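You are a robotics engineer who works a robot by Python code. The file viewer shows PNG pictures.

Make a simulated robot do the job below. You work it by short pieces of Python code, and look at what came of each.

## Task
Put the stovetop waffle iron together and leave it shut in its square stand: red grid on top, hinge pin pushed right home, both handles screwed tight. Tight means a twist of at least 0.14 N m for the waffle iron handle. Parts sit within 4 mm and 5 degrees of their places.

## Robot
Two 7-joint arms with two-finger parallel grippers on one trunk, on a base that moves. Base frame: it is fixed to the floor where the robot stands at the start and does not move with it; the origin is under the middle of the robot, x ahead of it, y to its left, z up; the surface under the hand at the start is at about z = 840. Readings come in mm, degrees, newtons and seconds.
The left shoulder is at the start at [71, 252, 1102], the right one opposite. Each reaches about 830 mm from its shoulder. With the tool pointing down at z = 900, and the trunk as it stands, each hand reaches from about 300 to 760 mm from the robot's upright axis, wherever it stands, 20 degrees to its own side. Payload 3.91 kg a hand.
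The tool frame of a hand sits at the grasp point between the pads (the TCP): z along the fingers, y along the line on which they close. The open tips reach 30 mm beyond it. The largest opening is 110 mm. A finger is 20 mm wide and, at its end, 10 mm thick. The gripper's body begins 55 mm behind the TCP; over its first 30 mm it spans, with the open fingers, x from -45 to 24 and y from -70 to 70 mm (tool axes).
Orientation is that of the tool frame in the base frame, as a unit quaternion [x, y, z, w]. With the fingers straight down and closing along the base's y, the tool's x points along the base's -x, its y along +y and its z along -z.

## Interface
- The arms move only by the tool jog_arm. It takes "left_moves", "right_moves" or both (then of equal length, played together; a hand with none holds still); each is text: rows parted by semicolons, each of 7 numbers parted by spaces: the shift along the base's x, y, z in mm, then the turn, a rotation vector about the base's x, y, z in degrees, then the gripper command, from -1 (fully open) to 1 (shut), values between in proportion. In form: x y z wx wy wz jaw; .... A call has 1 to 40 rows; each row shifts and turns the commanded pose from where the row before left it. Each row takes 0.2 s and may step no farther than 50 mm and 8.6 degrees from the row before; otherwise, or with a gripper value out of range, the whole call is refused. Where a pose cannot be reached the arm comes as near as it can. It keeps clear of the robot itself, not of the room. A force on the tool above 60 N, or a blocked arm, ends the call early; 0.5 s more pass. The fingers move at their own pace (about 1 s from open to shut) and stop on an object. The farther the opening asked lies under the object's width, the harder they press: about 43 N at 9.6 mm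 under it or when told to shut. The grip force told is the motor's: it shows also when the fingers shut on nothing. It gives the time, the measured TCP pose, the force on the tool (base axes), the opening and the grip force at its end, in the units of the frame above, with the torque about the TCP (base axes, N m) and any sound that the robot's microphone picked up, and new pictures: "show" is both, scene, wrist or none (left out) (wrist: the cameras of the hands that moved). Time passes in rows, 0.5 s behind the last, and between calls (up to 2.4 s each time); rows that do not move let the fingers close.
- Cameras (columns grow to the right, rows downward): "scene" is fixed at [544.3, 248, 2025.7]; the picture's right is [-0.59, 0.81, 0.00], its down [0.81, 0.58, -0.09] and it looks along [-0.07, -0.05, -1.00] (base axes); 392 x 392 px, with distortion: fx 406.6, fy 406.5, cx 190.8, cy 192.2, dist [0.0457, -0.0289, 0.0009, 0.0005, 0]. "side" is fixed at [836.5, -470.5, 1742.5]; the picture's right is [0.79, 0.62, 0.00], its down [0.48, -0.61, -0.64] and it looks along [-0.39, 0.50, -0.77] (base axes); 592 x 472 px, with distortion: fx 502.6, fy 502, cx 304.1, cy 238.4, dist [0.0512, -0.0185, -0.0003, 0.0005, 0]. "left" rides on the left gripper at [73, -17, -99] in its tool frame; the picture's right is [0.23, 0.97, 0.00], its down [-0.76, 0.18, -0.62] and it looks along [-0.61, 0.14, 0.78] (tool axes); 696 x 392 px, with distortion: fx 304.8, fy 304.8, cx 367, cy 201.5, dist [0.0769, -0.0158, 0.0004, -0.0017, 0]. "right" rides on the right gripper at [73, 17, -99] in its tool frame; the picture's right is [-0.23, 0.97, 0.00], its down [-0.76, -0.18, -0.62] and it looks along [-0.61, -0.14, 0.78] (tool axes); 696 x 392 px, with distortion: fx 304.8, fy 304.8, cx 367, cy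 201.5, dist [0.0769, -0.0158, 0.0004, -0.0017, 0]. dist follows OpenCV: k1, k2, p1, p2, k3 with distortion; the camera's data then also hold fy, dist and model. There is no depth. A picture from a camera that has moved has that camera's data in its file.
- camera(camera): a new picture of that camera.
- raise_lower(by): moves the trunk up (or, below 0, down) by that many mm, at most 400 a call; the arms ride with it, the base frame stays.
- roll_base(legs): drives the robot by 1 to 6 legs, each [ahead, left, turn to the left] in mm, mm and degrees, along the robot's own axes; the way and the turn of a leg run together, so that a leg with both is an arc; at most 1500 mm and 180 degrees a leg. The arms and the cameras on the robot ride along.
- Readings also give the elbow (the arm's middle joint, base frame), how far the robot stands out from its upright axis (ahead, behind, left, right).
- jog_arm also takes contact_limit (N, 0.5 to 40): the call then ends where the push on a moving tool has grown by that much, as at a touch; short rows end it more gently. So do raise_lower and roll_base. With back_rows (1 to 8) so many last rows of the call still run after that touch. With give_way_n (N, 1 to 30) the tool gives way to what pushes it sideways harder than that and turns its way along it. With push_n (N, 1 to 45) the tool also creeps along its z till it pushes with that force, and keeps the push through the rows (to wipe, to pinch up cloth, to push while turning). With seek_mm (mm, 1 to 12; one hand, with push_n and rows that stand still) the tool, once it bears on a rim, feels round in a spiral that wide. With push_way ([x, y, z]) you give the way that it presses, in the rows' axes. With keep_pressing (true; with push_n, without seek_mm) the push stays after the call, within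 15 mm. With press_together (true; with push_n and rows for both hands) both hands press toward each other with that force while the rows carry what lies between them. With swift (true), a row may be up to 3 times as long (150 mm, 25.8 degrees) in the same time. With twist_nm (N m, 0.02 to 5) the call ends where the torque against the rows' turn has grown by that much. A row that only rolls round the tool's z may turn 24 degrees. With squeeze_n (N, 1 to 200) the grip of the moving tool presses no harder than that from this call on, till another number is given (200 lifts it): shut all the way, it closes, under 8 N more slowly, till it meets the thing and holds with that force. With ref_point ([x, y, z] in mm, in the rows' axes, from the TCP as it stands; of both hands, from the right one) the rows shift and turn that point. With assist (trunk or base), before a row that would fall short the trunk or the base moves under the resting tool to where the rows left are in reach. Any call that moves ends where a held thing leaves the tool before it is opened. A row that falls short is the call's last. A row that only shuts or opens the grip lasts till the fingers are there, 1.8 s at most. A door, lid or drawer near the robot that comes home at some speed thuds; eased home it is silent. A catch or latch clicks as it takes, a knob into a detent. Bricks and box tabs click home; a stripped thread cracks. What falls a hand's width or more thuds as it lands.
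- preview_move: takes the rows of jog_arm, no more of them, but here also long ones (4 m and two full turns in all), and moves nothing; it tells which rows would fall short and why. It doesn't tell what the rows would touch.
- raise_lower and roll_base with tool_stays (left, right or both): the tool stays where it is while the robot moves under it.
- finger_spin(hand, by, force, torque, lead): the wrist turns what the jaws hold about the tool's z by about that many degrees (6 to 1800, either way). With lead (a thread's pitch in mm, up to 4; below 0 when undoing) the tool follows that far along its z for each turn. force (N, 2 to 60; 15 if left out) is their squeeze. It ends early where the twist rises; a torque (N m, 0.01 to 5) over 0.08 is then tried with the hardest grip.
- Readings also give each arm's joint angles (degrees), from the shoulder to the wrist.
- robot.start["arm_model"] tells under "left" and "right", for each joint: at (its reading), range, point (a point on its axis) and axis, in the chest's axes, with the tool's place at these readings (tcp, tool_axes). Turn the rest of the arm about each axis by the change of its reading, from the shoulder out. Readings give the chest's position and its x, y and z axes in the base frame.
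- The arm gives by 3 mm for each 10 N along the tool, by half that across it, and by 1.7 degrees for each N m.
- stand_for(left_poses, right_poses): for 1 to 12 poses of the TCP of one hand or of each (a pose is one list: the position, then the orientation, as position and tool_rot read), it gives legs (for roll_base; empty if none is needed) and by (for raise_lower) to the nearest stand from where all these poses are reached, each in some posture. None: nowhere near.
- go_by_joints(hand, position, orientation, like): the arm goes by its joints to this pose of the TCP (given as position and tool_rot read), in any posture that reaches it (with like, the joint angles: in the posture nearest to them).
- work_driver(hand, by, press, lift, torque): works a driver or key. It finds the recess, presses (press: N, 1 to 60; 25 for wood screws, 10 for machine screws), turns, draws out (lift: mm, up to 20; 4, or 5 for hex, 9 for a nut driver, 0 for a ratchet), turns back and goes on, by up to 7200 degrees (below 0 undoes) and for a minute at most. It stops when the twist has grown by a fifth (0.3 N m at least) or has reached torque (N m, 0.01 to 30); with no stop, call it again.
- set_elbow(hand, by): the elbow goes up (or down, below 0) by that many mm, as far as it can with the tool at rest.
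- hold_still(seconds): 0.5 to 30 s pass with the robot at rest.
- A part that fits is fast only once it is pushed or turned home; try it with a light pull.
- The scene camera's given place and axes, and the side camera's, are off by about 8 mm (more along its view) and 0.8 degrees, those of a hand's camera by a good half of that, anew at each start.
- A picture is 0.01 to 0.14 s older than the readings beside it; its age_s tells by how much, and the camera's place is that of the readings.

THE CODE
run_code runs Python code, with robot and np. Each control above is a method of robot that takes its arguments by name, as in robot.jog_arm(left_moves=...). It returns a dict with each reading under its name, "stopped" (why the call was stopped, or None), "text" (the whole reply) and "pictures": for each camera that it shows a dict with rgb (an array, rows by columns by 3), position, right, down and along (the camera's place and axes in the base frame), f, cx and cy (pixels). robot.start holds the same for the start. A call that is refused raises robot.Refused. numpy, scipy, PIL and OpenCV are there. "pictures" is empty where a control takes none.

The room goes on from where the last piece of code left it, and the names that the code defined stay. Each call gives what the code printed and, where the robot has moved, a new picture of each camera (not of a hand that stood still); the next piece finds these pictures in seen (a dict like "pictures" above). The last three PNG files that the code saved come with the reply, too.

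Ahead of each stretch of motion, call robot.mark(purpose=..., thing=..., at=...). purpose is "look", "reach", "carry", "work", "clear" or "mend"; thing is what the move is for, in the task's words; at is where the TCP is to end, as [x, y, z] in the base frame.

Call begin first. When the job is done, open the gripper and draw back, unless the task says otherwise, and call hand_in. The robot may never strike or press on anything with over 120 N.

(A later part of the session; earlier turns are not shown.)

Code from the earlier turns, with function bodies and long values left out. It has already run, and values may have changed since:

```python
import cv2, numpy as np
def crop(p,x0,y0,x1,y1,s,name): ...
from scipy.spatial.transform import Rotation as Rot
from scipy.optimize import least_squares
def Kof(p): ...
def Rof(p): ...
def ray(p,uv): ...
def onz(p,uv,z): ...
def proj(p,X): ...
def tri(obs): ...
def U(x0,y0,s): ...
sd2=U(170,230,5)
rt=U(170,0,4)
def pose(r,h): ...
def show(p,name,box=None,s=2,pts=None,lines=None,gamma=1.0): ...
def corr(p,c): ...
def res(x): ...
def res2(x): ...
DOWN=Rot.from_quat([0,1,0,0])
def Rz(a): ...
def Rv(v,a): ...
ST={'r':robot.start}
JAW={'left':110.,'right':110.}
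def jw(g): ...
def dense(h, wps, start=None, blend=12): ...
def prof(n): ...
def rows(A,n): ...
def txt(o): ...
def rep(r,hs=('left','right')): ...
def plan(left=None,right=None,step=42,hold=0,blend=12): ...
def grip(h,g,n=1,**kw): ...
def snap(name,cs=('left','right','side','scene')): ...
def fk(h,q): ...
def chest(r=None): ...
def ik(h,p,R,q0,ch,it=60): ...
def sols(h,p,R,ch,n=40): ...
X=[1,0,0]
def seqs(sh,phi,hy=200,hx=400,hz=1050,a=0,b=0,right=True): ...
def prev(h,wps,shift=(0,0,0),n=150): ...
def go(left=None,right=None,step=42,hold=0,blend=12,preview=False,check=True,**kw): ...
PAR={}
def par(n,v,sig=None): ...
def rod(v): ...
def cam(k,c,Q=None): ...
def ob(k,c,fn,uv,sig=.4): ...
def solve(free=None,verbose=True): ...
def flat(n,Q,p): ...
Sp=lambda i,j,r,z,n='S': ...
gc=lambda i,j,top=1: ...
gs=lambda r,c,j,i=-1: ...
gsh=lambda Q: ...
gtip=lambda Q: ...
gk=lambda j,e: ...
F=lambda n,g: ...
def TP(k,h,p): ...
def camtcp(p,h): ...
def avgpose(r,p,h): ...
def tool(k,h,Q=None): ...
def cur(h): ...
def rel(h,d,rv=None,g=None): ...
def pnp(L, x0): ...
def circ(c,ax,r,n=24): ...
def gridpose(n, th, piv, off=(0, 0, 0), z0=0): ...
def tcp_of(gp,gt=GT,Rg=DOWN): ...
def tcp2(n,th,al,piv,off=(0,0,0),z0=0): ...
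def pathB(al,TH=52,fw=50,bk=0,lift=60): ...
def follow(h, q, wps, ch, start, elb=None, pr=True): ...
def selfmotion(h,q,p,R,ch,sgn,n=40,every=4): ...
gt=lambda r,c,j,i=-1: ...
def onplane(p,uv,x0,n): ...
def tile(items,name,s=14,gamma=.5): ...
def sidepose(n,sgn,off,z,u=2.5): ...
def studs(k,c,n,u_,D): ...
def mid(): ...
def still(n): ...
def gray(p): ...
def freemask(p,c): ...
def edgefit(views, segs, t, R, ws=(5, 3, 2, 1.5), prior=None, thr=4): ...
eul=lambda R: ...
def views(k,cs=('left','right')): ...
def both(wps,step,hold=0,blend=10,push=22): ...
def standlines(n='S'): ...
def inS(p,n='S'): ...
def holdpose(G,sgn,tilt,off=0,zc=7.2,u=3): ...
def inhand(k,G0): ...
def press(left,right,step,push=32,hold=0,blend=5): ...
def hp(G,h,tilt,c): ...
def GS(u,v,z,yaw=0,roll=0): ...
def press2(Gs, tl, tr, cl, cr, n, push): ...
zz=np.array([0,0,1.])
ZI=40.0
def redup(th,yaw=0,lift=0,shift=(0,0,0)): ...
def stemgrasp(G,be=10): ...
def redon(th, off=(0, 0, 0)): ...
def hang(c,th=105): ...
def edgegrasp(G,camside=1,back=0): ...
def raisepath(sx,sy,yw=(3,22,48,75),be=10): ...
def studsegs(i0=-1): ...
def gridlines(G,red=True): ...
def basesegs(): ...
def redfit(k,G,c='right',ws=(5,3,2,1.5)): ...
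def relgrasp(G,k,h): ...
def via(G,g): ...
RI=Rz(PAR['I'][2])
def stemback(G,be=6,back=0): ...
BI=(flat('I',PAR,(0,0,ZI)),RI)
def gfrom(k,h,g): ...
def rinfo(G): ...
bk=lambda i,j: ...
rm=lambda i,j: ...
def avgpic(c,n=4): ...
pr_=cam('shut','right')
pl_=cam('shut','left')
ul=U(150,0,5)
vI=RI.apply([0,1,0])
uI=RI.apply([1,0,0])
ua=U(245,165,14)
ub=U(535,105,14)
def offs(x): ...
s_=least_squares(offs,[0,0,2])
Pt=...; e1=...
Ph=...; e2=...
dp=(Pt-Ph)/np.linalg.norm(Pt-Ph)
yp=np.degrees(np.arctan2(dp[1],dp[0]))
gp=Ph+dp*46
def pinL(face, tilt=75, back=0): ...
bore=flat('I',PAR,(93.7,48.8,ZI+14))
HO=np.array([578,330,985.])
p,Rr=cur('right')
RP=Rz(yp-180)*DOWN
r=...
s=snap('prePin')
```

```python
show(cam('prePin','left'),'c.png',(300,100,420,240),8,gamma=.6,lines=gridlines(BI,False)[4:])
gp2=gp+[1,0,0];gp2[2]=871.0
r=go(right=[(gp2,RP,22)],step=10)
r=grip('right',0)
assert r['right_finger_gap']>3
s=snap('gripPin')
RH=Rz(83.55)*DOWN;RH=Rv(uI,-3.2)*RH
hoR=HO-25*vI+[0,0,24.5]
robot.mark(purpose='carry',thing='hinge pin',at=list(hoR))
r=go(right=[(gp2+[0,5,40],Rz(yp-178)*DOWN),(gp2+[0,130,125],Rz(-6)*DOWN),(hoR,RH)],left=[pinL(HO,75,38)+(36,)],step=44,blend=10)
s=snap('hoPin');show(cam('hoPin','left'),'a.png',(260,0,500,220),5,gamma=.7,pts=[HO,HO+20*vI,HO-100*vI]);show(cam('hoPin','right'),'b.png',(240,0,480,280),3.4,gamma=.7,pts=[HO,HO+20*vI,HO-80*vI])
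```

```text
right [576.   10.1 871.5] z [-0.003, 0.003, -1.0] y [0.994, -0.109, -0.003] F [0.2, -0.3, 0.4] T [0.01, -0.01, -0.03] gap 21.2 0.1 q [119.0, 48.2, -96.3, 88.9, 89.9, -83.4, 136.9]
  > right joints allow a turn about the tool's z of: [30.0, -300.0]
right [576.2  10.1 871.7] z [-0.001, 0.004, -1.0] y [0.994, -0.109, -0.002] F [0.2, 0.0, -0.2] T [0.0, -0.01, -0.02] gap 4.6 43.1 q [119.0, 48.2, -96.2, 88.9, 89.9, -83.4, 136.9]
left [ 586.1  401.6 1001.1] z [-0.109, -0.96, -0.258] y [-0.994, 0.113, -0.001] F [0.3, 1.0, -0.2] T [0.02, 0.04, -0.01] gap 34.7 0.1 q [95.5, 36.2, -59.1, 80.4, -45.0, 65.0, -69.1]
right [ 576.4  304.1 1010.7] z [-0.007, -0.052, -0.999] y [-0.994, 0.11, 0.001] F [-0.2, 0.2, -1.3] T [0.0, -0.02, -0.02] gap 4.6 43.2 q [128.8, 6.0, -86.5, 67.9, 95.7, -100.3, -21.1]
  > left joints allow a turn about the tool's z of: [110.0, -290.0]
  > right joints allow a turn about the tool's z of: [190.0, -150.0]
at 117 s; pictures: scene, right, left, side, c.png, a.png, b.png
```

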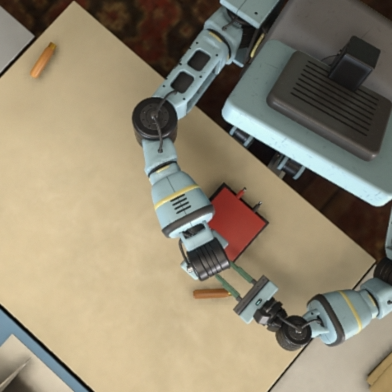

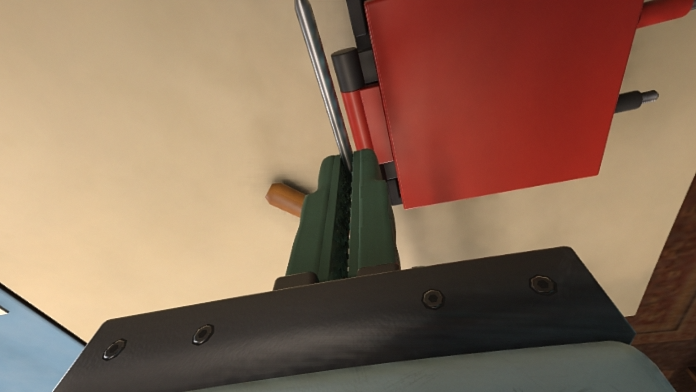

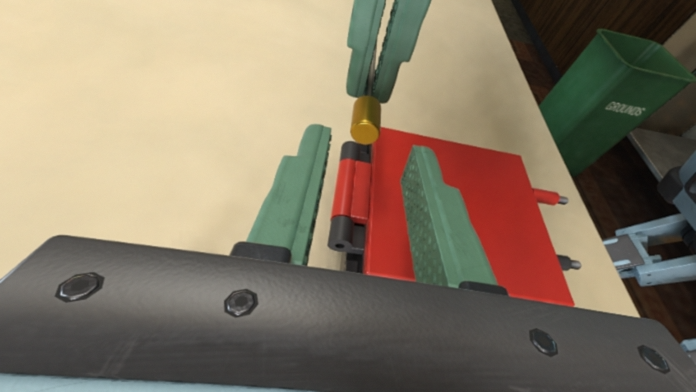

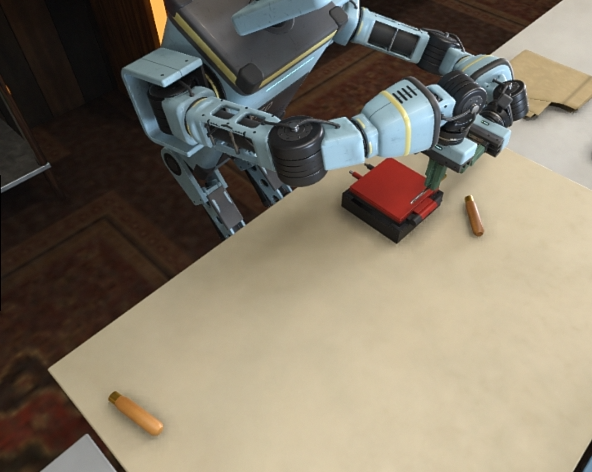

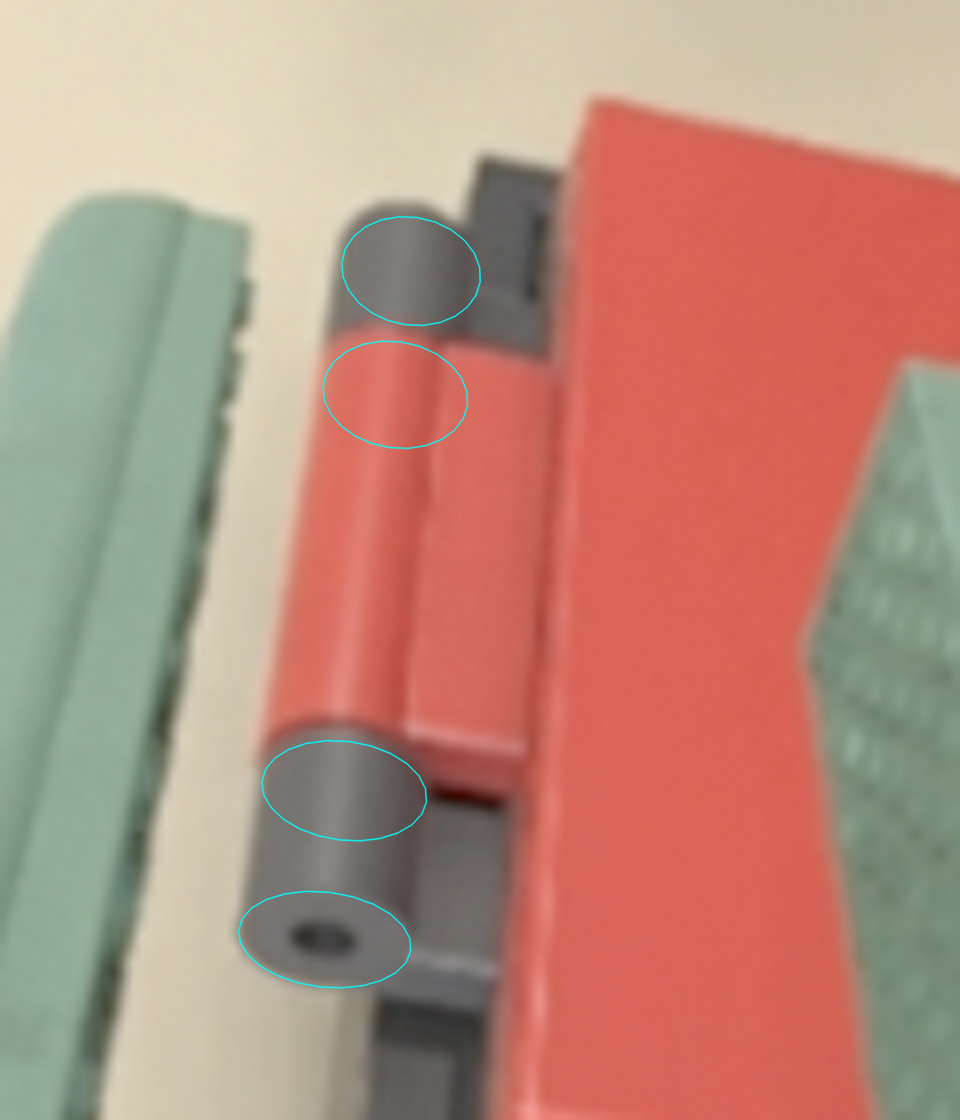

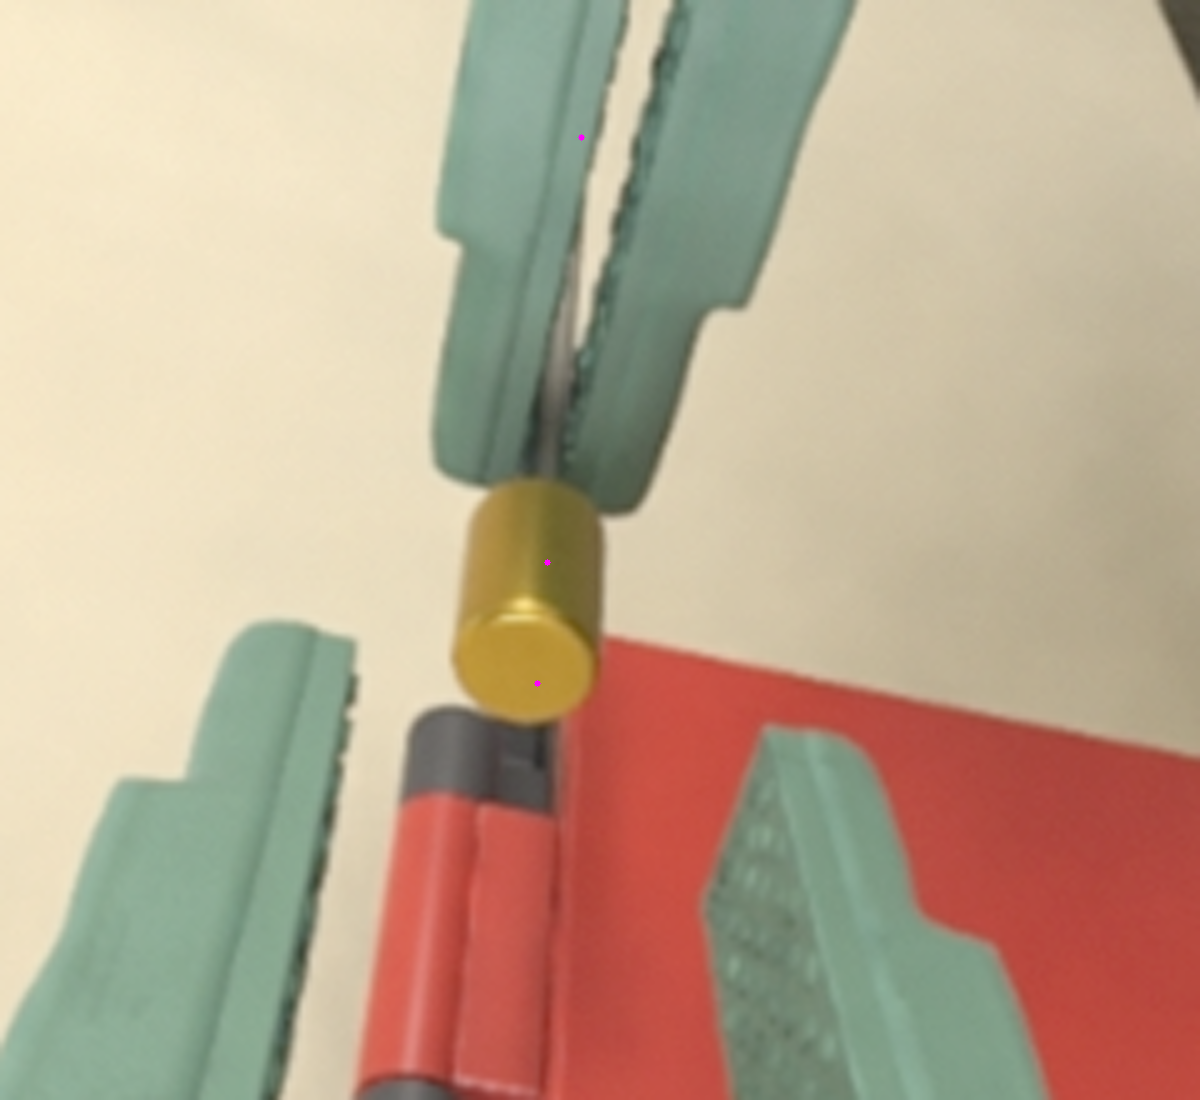

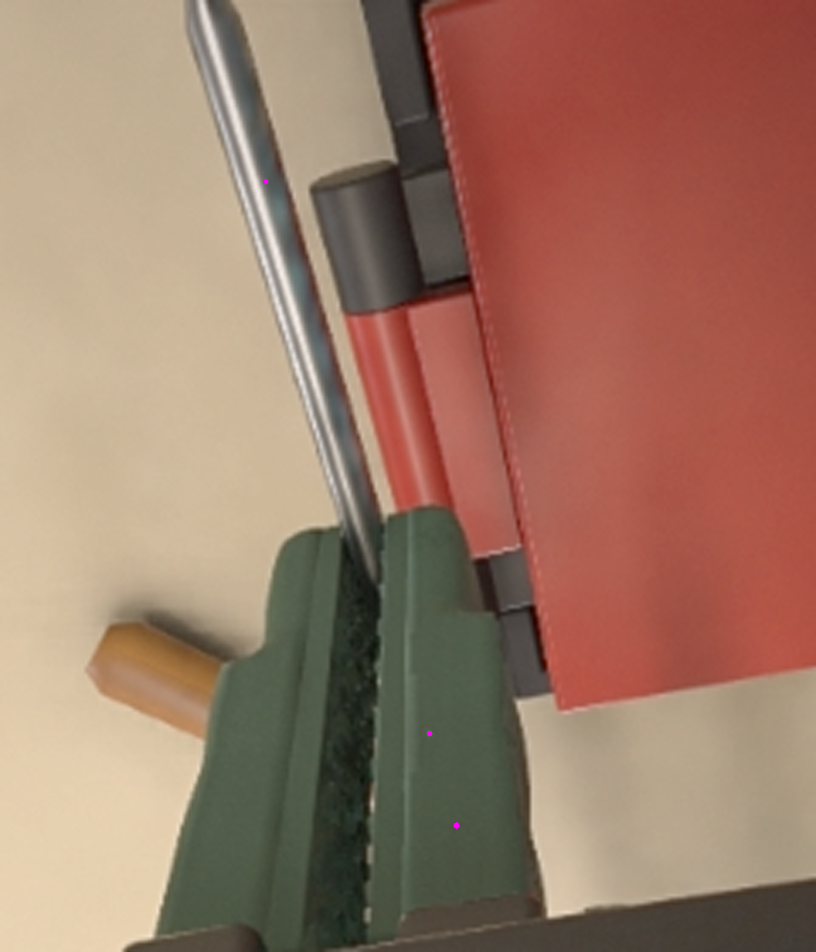

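```python
tt,RT=tool('gripPin','right');hl=RT.T@(Ph+[1,0,-1.2]-tt);tl=RT.T@(Pt+[1,0,1]-tt);tt,RT=tool('hoPin','right');he=tt+RT@hl;print('head end by kinematics',inS(he,'I'),'tip',inS(tt+RT@tl,'I'))
he2=onplane(cam('hoPin','left'),U(260,0,5)(523,665),he,vI);print('by left camera',inS(he2,'I'))
w=pinL(he2-20.5*vI)
robot.mark(purpose='reach',thing='hinge pin',at=list(w[0]))
r=go(left=[w+(30,)],step=14)
r=grip('left',0);rep(r,['right'])
assert r['left_finger_gap']>10
r=grip('right',24);rep(r,['left'])
s=snap('hoPin2');show(cam('hoPin2','left'),'a.png',(260,0,500,240),4,gamma=.7);show(cam('hoPin2','right'),'b.png',(240,0,480,280),3.4,gamma=.7)
```

```text
head end by kinematics [ 94.8   33.02 145.45] tip [ 95.17 -87.24 145.32]
by left camera [ 95.92  33.02 146.31]
left [581.5 362.6 993.1] z [-0.104, -0.96, -0.261] y [-0.994, 0.108, -0.003] F [0.7, -0.5, -0.7] T [0.0, 0.03, 0.02] gap 30.9 0.1 q [95.2, 32.7, -60.7, 81.8, -47.9, 60.4, -67.1]
  > left joints allow a turn about the tool's z of: [110.0, -290.0]
left [581.9 362.5 992.8] z [-0.102, -0.959, -0.265] y [-0.994, 0.106, -0.003] F [0.1, -1.1, -0.5] T [-0.03, -0.03, 0.03] gap 14.5 42.5 q [95.2, 32.7, -60.7, 81.7, -47.9, 60.3, -67.1]
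right [ 576.1  303.9 1010.4] z [-0.009, -0.053, -0.999] y [-0.994, 0.113, 0.003] F [-1.6, 0.4, -0.6] T [0.02, 0.07, 0.04] gap 4.6 43.3 q [128.7, 6.0, -86.5, 68.0, 95.8, -100.3, -21.1]
right [ 576.3  303.8 1010.5] z [-0.009, -0.053, -0.999] y [-0.994, 0.113, 0.003] F [0.2, -0.1, 0.7] T [-0.03, -0.03, 0.0] gap 24.6 0.0 q [128.7, 6.0, -86.5, 67.9, 95.8, -100.3, -21.1]
left [581.6 362.5 992.6] z [-0.103, -0.959, -0.264] y [-0.994, 0.107, -0.002] F [0.5, 0.1, -0.7] T [0.02, 0.05, -0.02] gap 14.4 43.3 q [95.3, 32.7, -60.8, 81.7, -47.9, 60.4, -67.1]
at 119 s; pictures: scene, right, left, side, a.png, b.png
```

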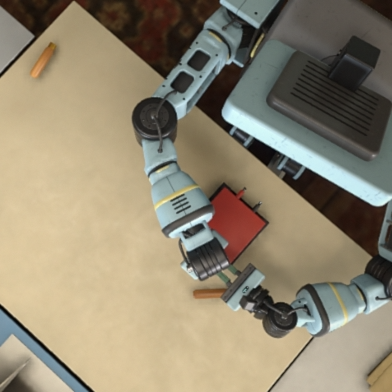

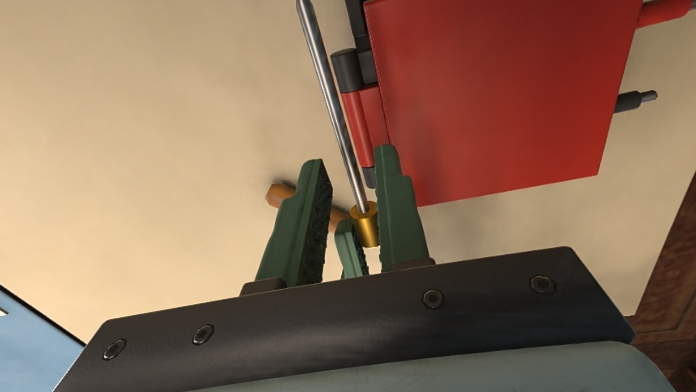

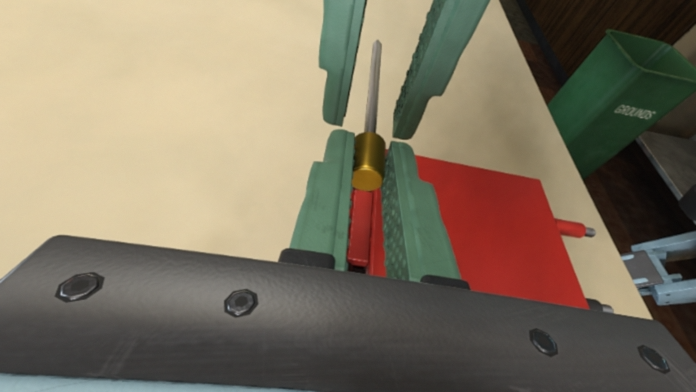

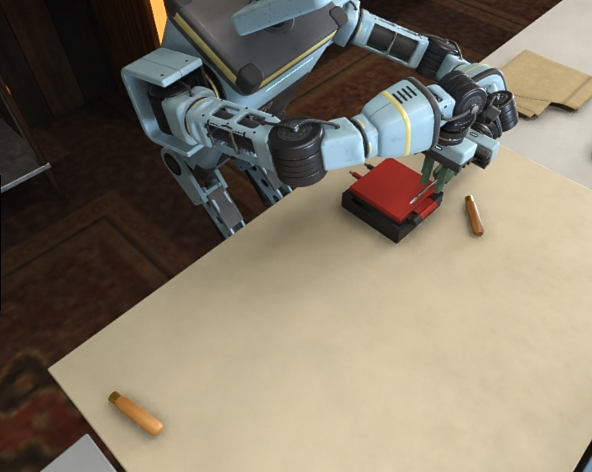

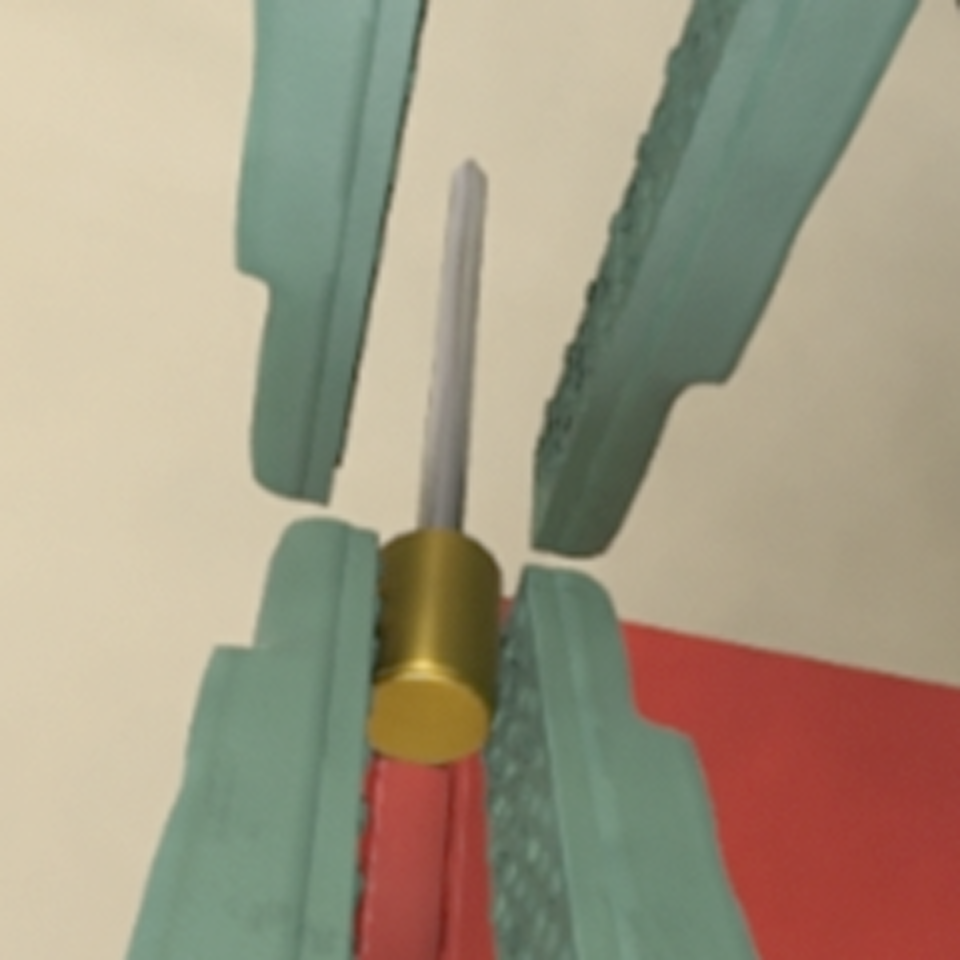

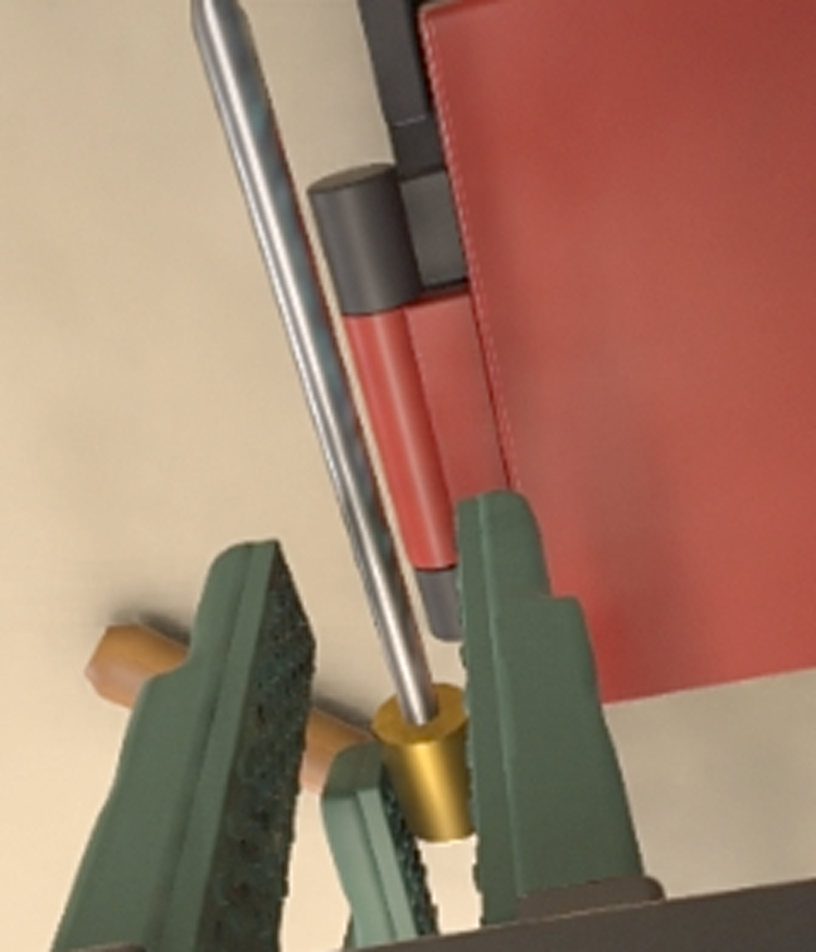

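```python
ul=U(260,0,4);ur=U(240,0,3.4);pl_=cam('hoPin2','left');pr_=cam('hoPin2','right');tt,RT=tool('hoPin2','left')
A_,e1=tri([(pl_,ul(440,575)),(pr_,ur(421,713))]);B_,e2=tri([(pl_,ul(468,186)),(pr_,ur(220,22))])
print(inS(A_,'I'),inS(B_,'I'),e1,e2)
pa=RT.T@(A_-tt);pd=RT.T@(B_-A_);pd/=np.linalg.norm(pd);print('face',pa,'dir',np.round(pd,4).tolist(),np.linalg.norm(B_-A_))
def align(R0,a,b):
    a=R0.apply(a);c_=np.cross(a,b);return Rot.from_rotvec(c_/max(np.linalg.norm(c_),1e-9)*np.arcsin(np.linalg.norm(c_)))*R0
def pinpose(face):
    Rg=align(pinL(face)[1],pd,-vI);return np.array(face)-Rg.apply(pa),Rg
bore=flat('I',PAR,(93.9,48.8,ZI+13.9))
pb=flat('I',PAR,(96,-65,ZI+37.5))
robot.mark(purpose='carry',thing='hinge pin',at=list(pinpose(bore+vI*108)[0]))
r=go(left=[pinpose(A_+50*vI-25*zz),pinpose(bore+vI*112+14*zz),pinpose(bore+vI*108)],right=[rel('right',[0,-3,14]),(pb+[0,-5,30],RI*DOWN,0),(pb,RI*DOWN,0)],step=40,blend=4)
s=snap('preIns');show(cam('preIns','left'),'a.png',(320,0,440,100),10,gamma=.6);show(cam('preIns','right'),'b.png',(300,40,696,220),3.8,gamma=.6)
```

```text
[ 94.34  10.02 145.76] [ 94.37 -80.38 144.63] [array([0.2, 0.1]), array([-0.2,  0. ])] [array([0.8, 0.4]), array([-1.6,  0.1])]
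face [ 2.11  0.82 38.23] dir [0.2512, 0.0054, 0.9679] 90.40188100759441
left [599.2 506.2 900.6] z [-0.105, -0.961, -0.254] y [-0.994, 0.109, -0.002] F [0.6, 0.3, -0.5] T [0.05, -0.01, 0.0] gap 14.4 43.0 q [86.8, 39.9, -56.7, 65.3, -41.5, 77.9, -88.0]
right [569.3 248.2 916.2] z [-0.004, -0.004, -1.0] y [0.11, 0.994, -0.004] F [-0.5, -0.1, 1.6] T [-0.02, 0.04, -0.01] gap 0.0 33.2 q [121.9, 18.2, -92.6, 81.7, 92.4, -88.8, 69.6]
  > left joints allow a turn about the tool's z of: [90.0, -300.0]
  > right joints allow a turn about the tool's z of: [100.0, -240.0]
at 123 s; pictures: scene, right, left, side, a.png, b.png
```

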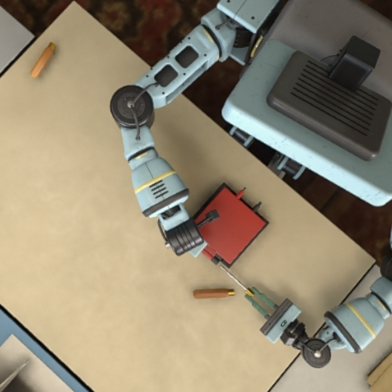

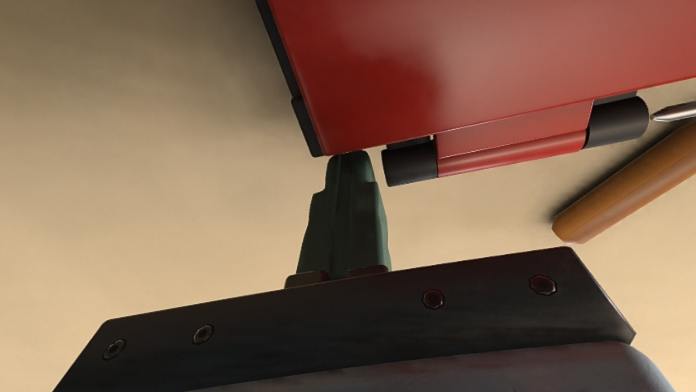

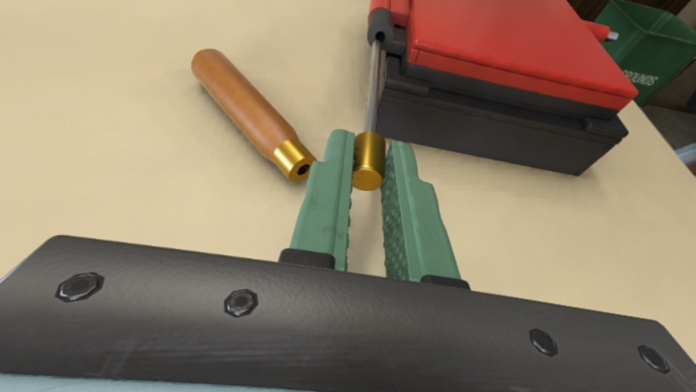

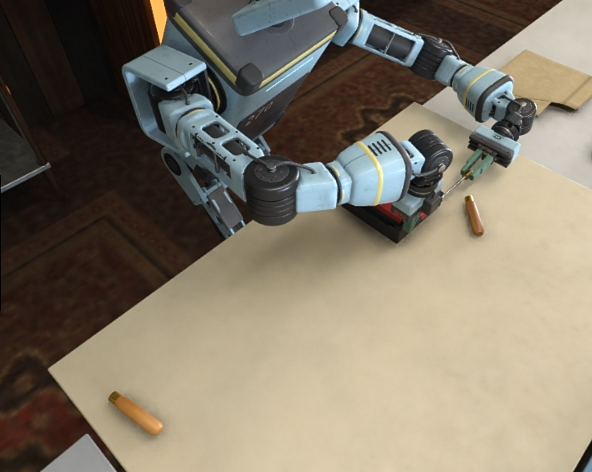

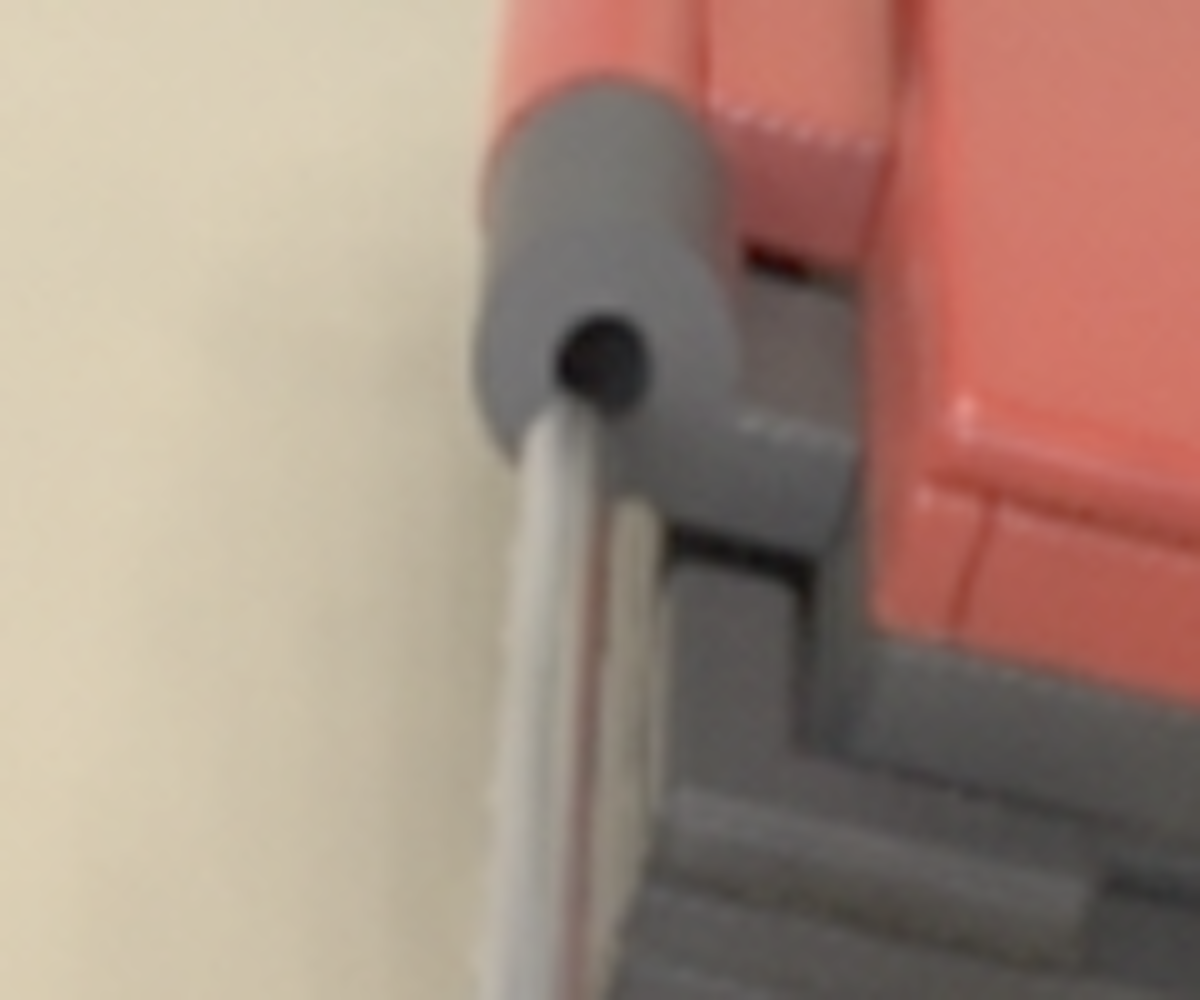

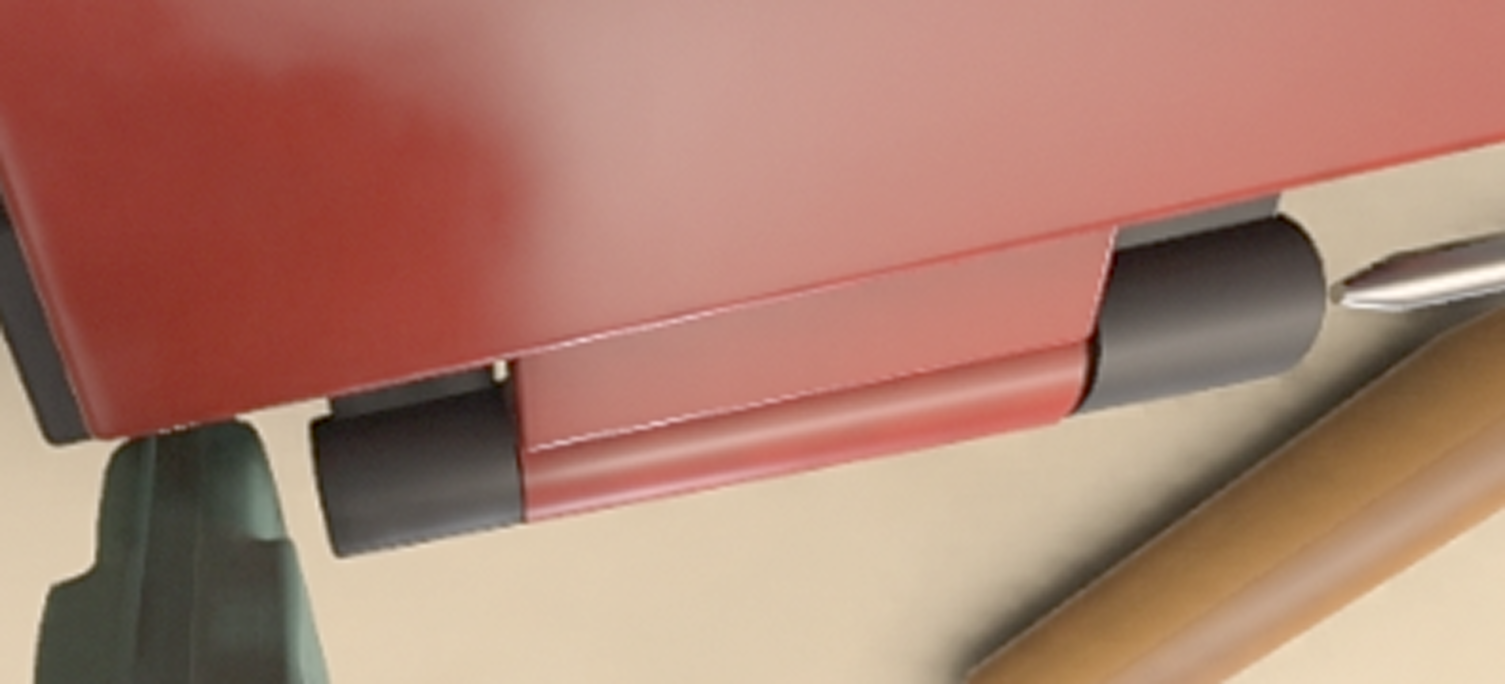

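```python
import inspect
cl=cam('preIns','left');cr=cam('preIns','right')
show(cl,'a.png',(320,0,440,90),9)
show(cr,'b.png',(300,40,696,260),3.4)
show(cam('preIns','side'),'c.png',None,2)
ul=U(320,0,10);ur=U(300,40,3.8)
tip,e=tri([(cl,ul(575,402)),(cr,ur(1333,297))]);print('tip',inS(tip,'I'),e)
ts,e=tri([(cl,ul(570,465)),(cr,ur(1400,284))]);print('ts',inS(ts,'I'),e)
b,e=tri([(cl,ul(604,365)),(cr,ur(1277,292))]);print('bore',inS(b,'I'),e, inS(bore,'I'))
p,R=cur('left');print(inS(p+R.apply(pa),'I'),RI.inv().apply(R.apply(pd)))
print(inS(cl['position'],'I'),inS(cr['position'],'I'))
```

```text
tip [95.28 57.85 54.33] [array([1. , 0.9]), array([-0.6,  2.1])]
ts [95.42 64.37 53.73] [array([0.7, 0.6]), array([-0.5,  1.4])]
bore [93.44 52.18 54.32] [array([1.1, 1.1]), array([-0.7,  2.5])] [93.9 48.8 53.9]
[ 95.39 154.19  53.67] [-0. -1. -0.]
[110.95 262.02 148.94] [ 17.4  -42.76 174.8 ]
at 123 s; pictures: a.png, b.png, c.png
```

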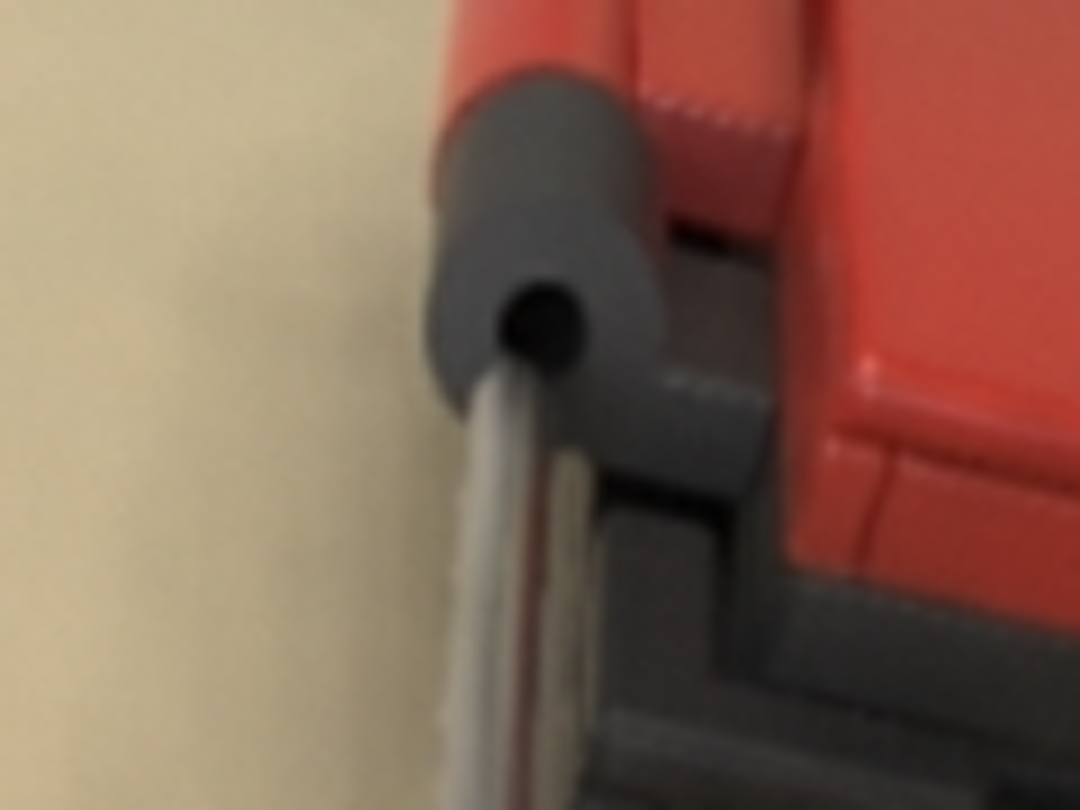

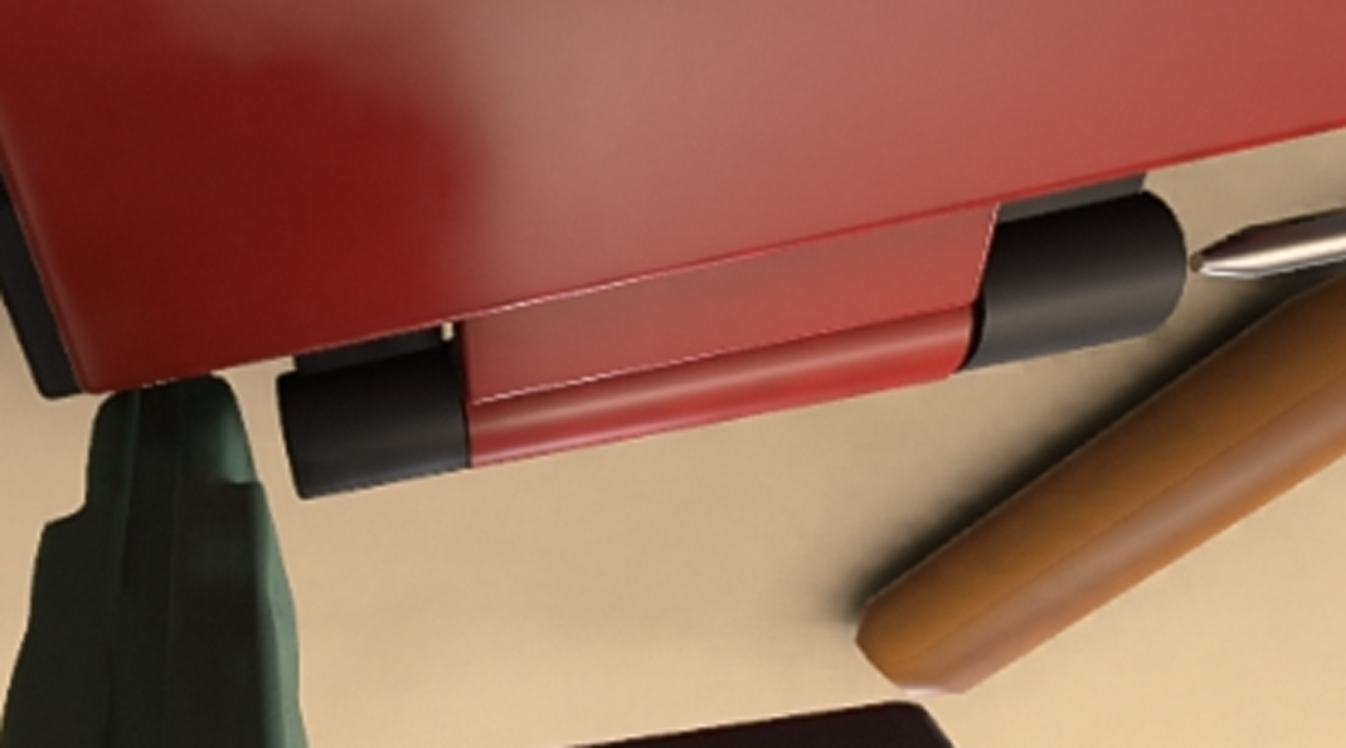

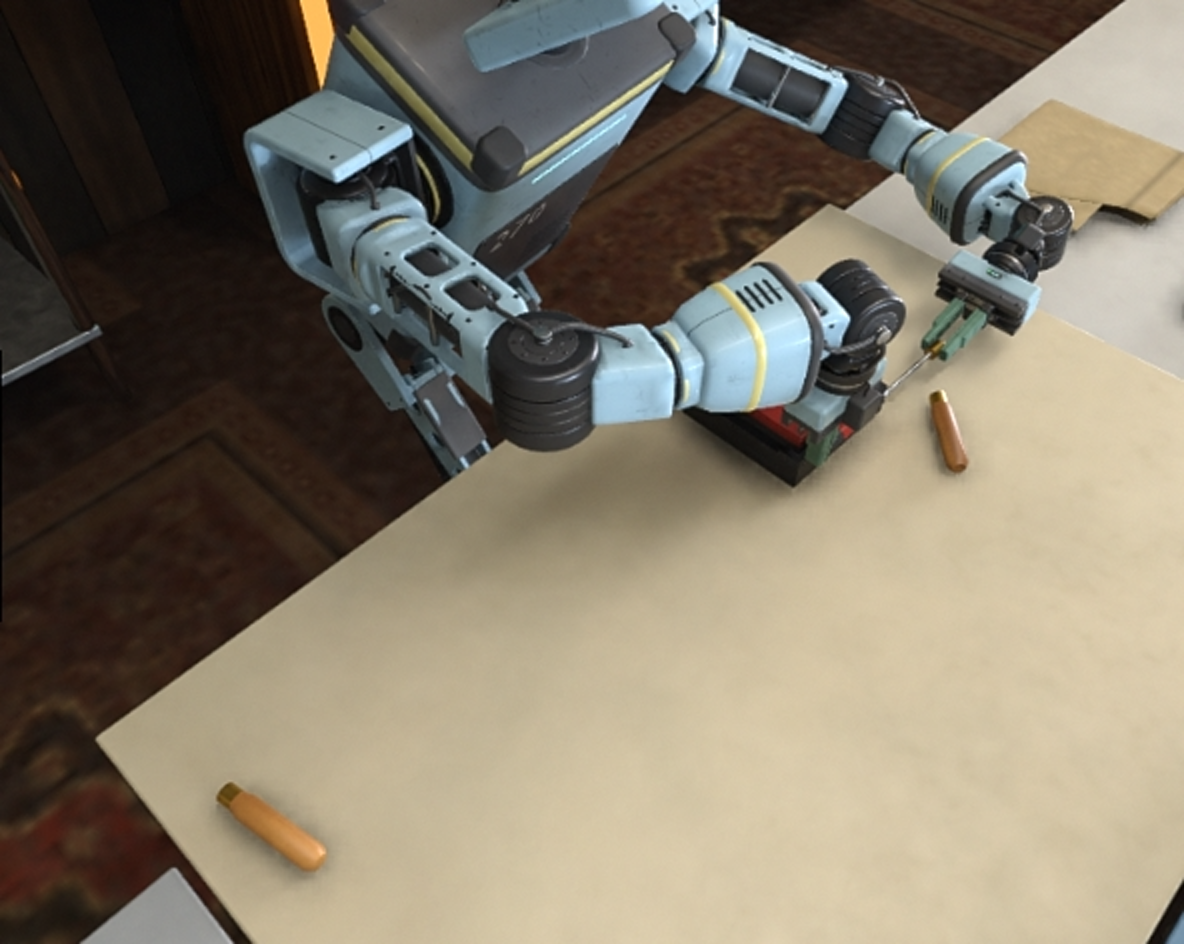

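```python
p,R=cur('left');pr,Rr=cur('right')
c=-1.1*uI-0.7*zz
robot.mark(purpose='work',thing='hinge pin',at=list(p+c-100*vI))
r=go(left=[(p+c-3*vI,R,0),(p+c-45*vI,R,0)],right=[(pr+4.5*vI,Rr,0),(pr+4.5*vI,Rr,0)],step=5,blend=1,contact_limit=8)
snap('ins1')
show(cam('ins1','right'),'b.png',(300,40,696,260),3.4)
show(cam('ins1','left'),'a.png',(280,0,480,200),5)
```

```text
left [593.6 463.8 902.1] z [-0.105, -0.961, -0.254] y [-0.994, 0.109, -0.002] F [-0.5, 0.5, 0.0] T [0.04, -0.01, -0.01] gap 14.4 42.8 q [86.0, 37.9, -57.3, 70.5, -43.4, 72.0, -84.7]
right [571.9 253.  916.1] z [-0.004, -0.004, -1.0] y [0.108, 0.994, -0.004] F [0.1, -0.5, -0.1] T [-0.01, 0.01, -0.02] gap 0.0 33.6 q [121.8, 17.3, -92.4, 81.0, 92.4, -88.9, 69.8]
  > left joints allow a turn about the tool's z of: [90.0, -300.0]
  > right joints allow a turn about the tool's z of: [100.0, -240.0]
at 126 s; pictures: scene, right, left, side, b.png, a.png
```

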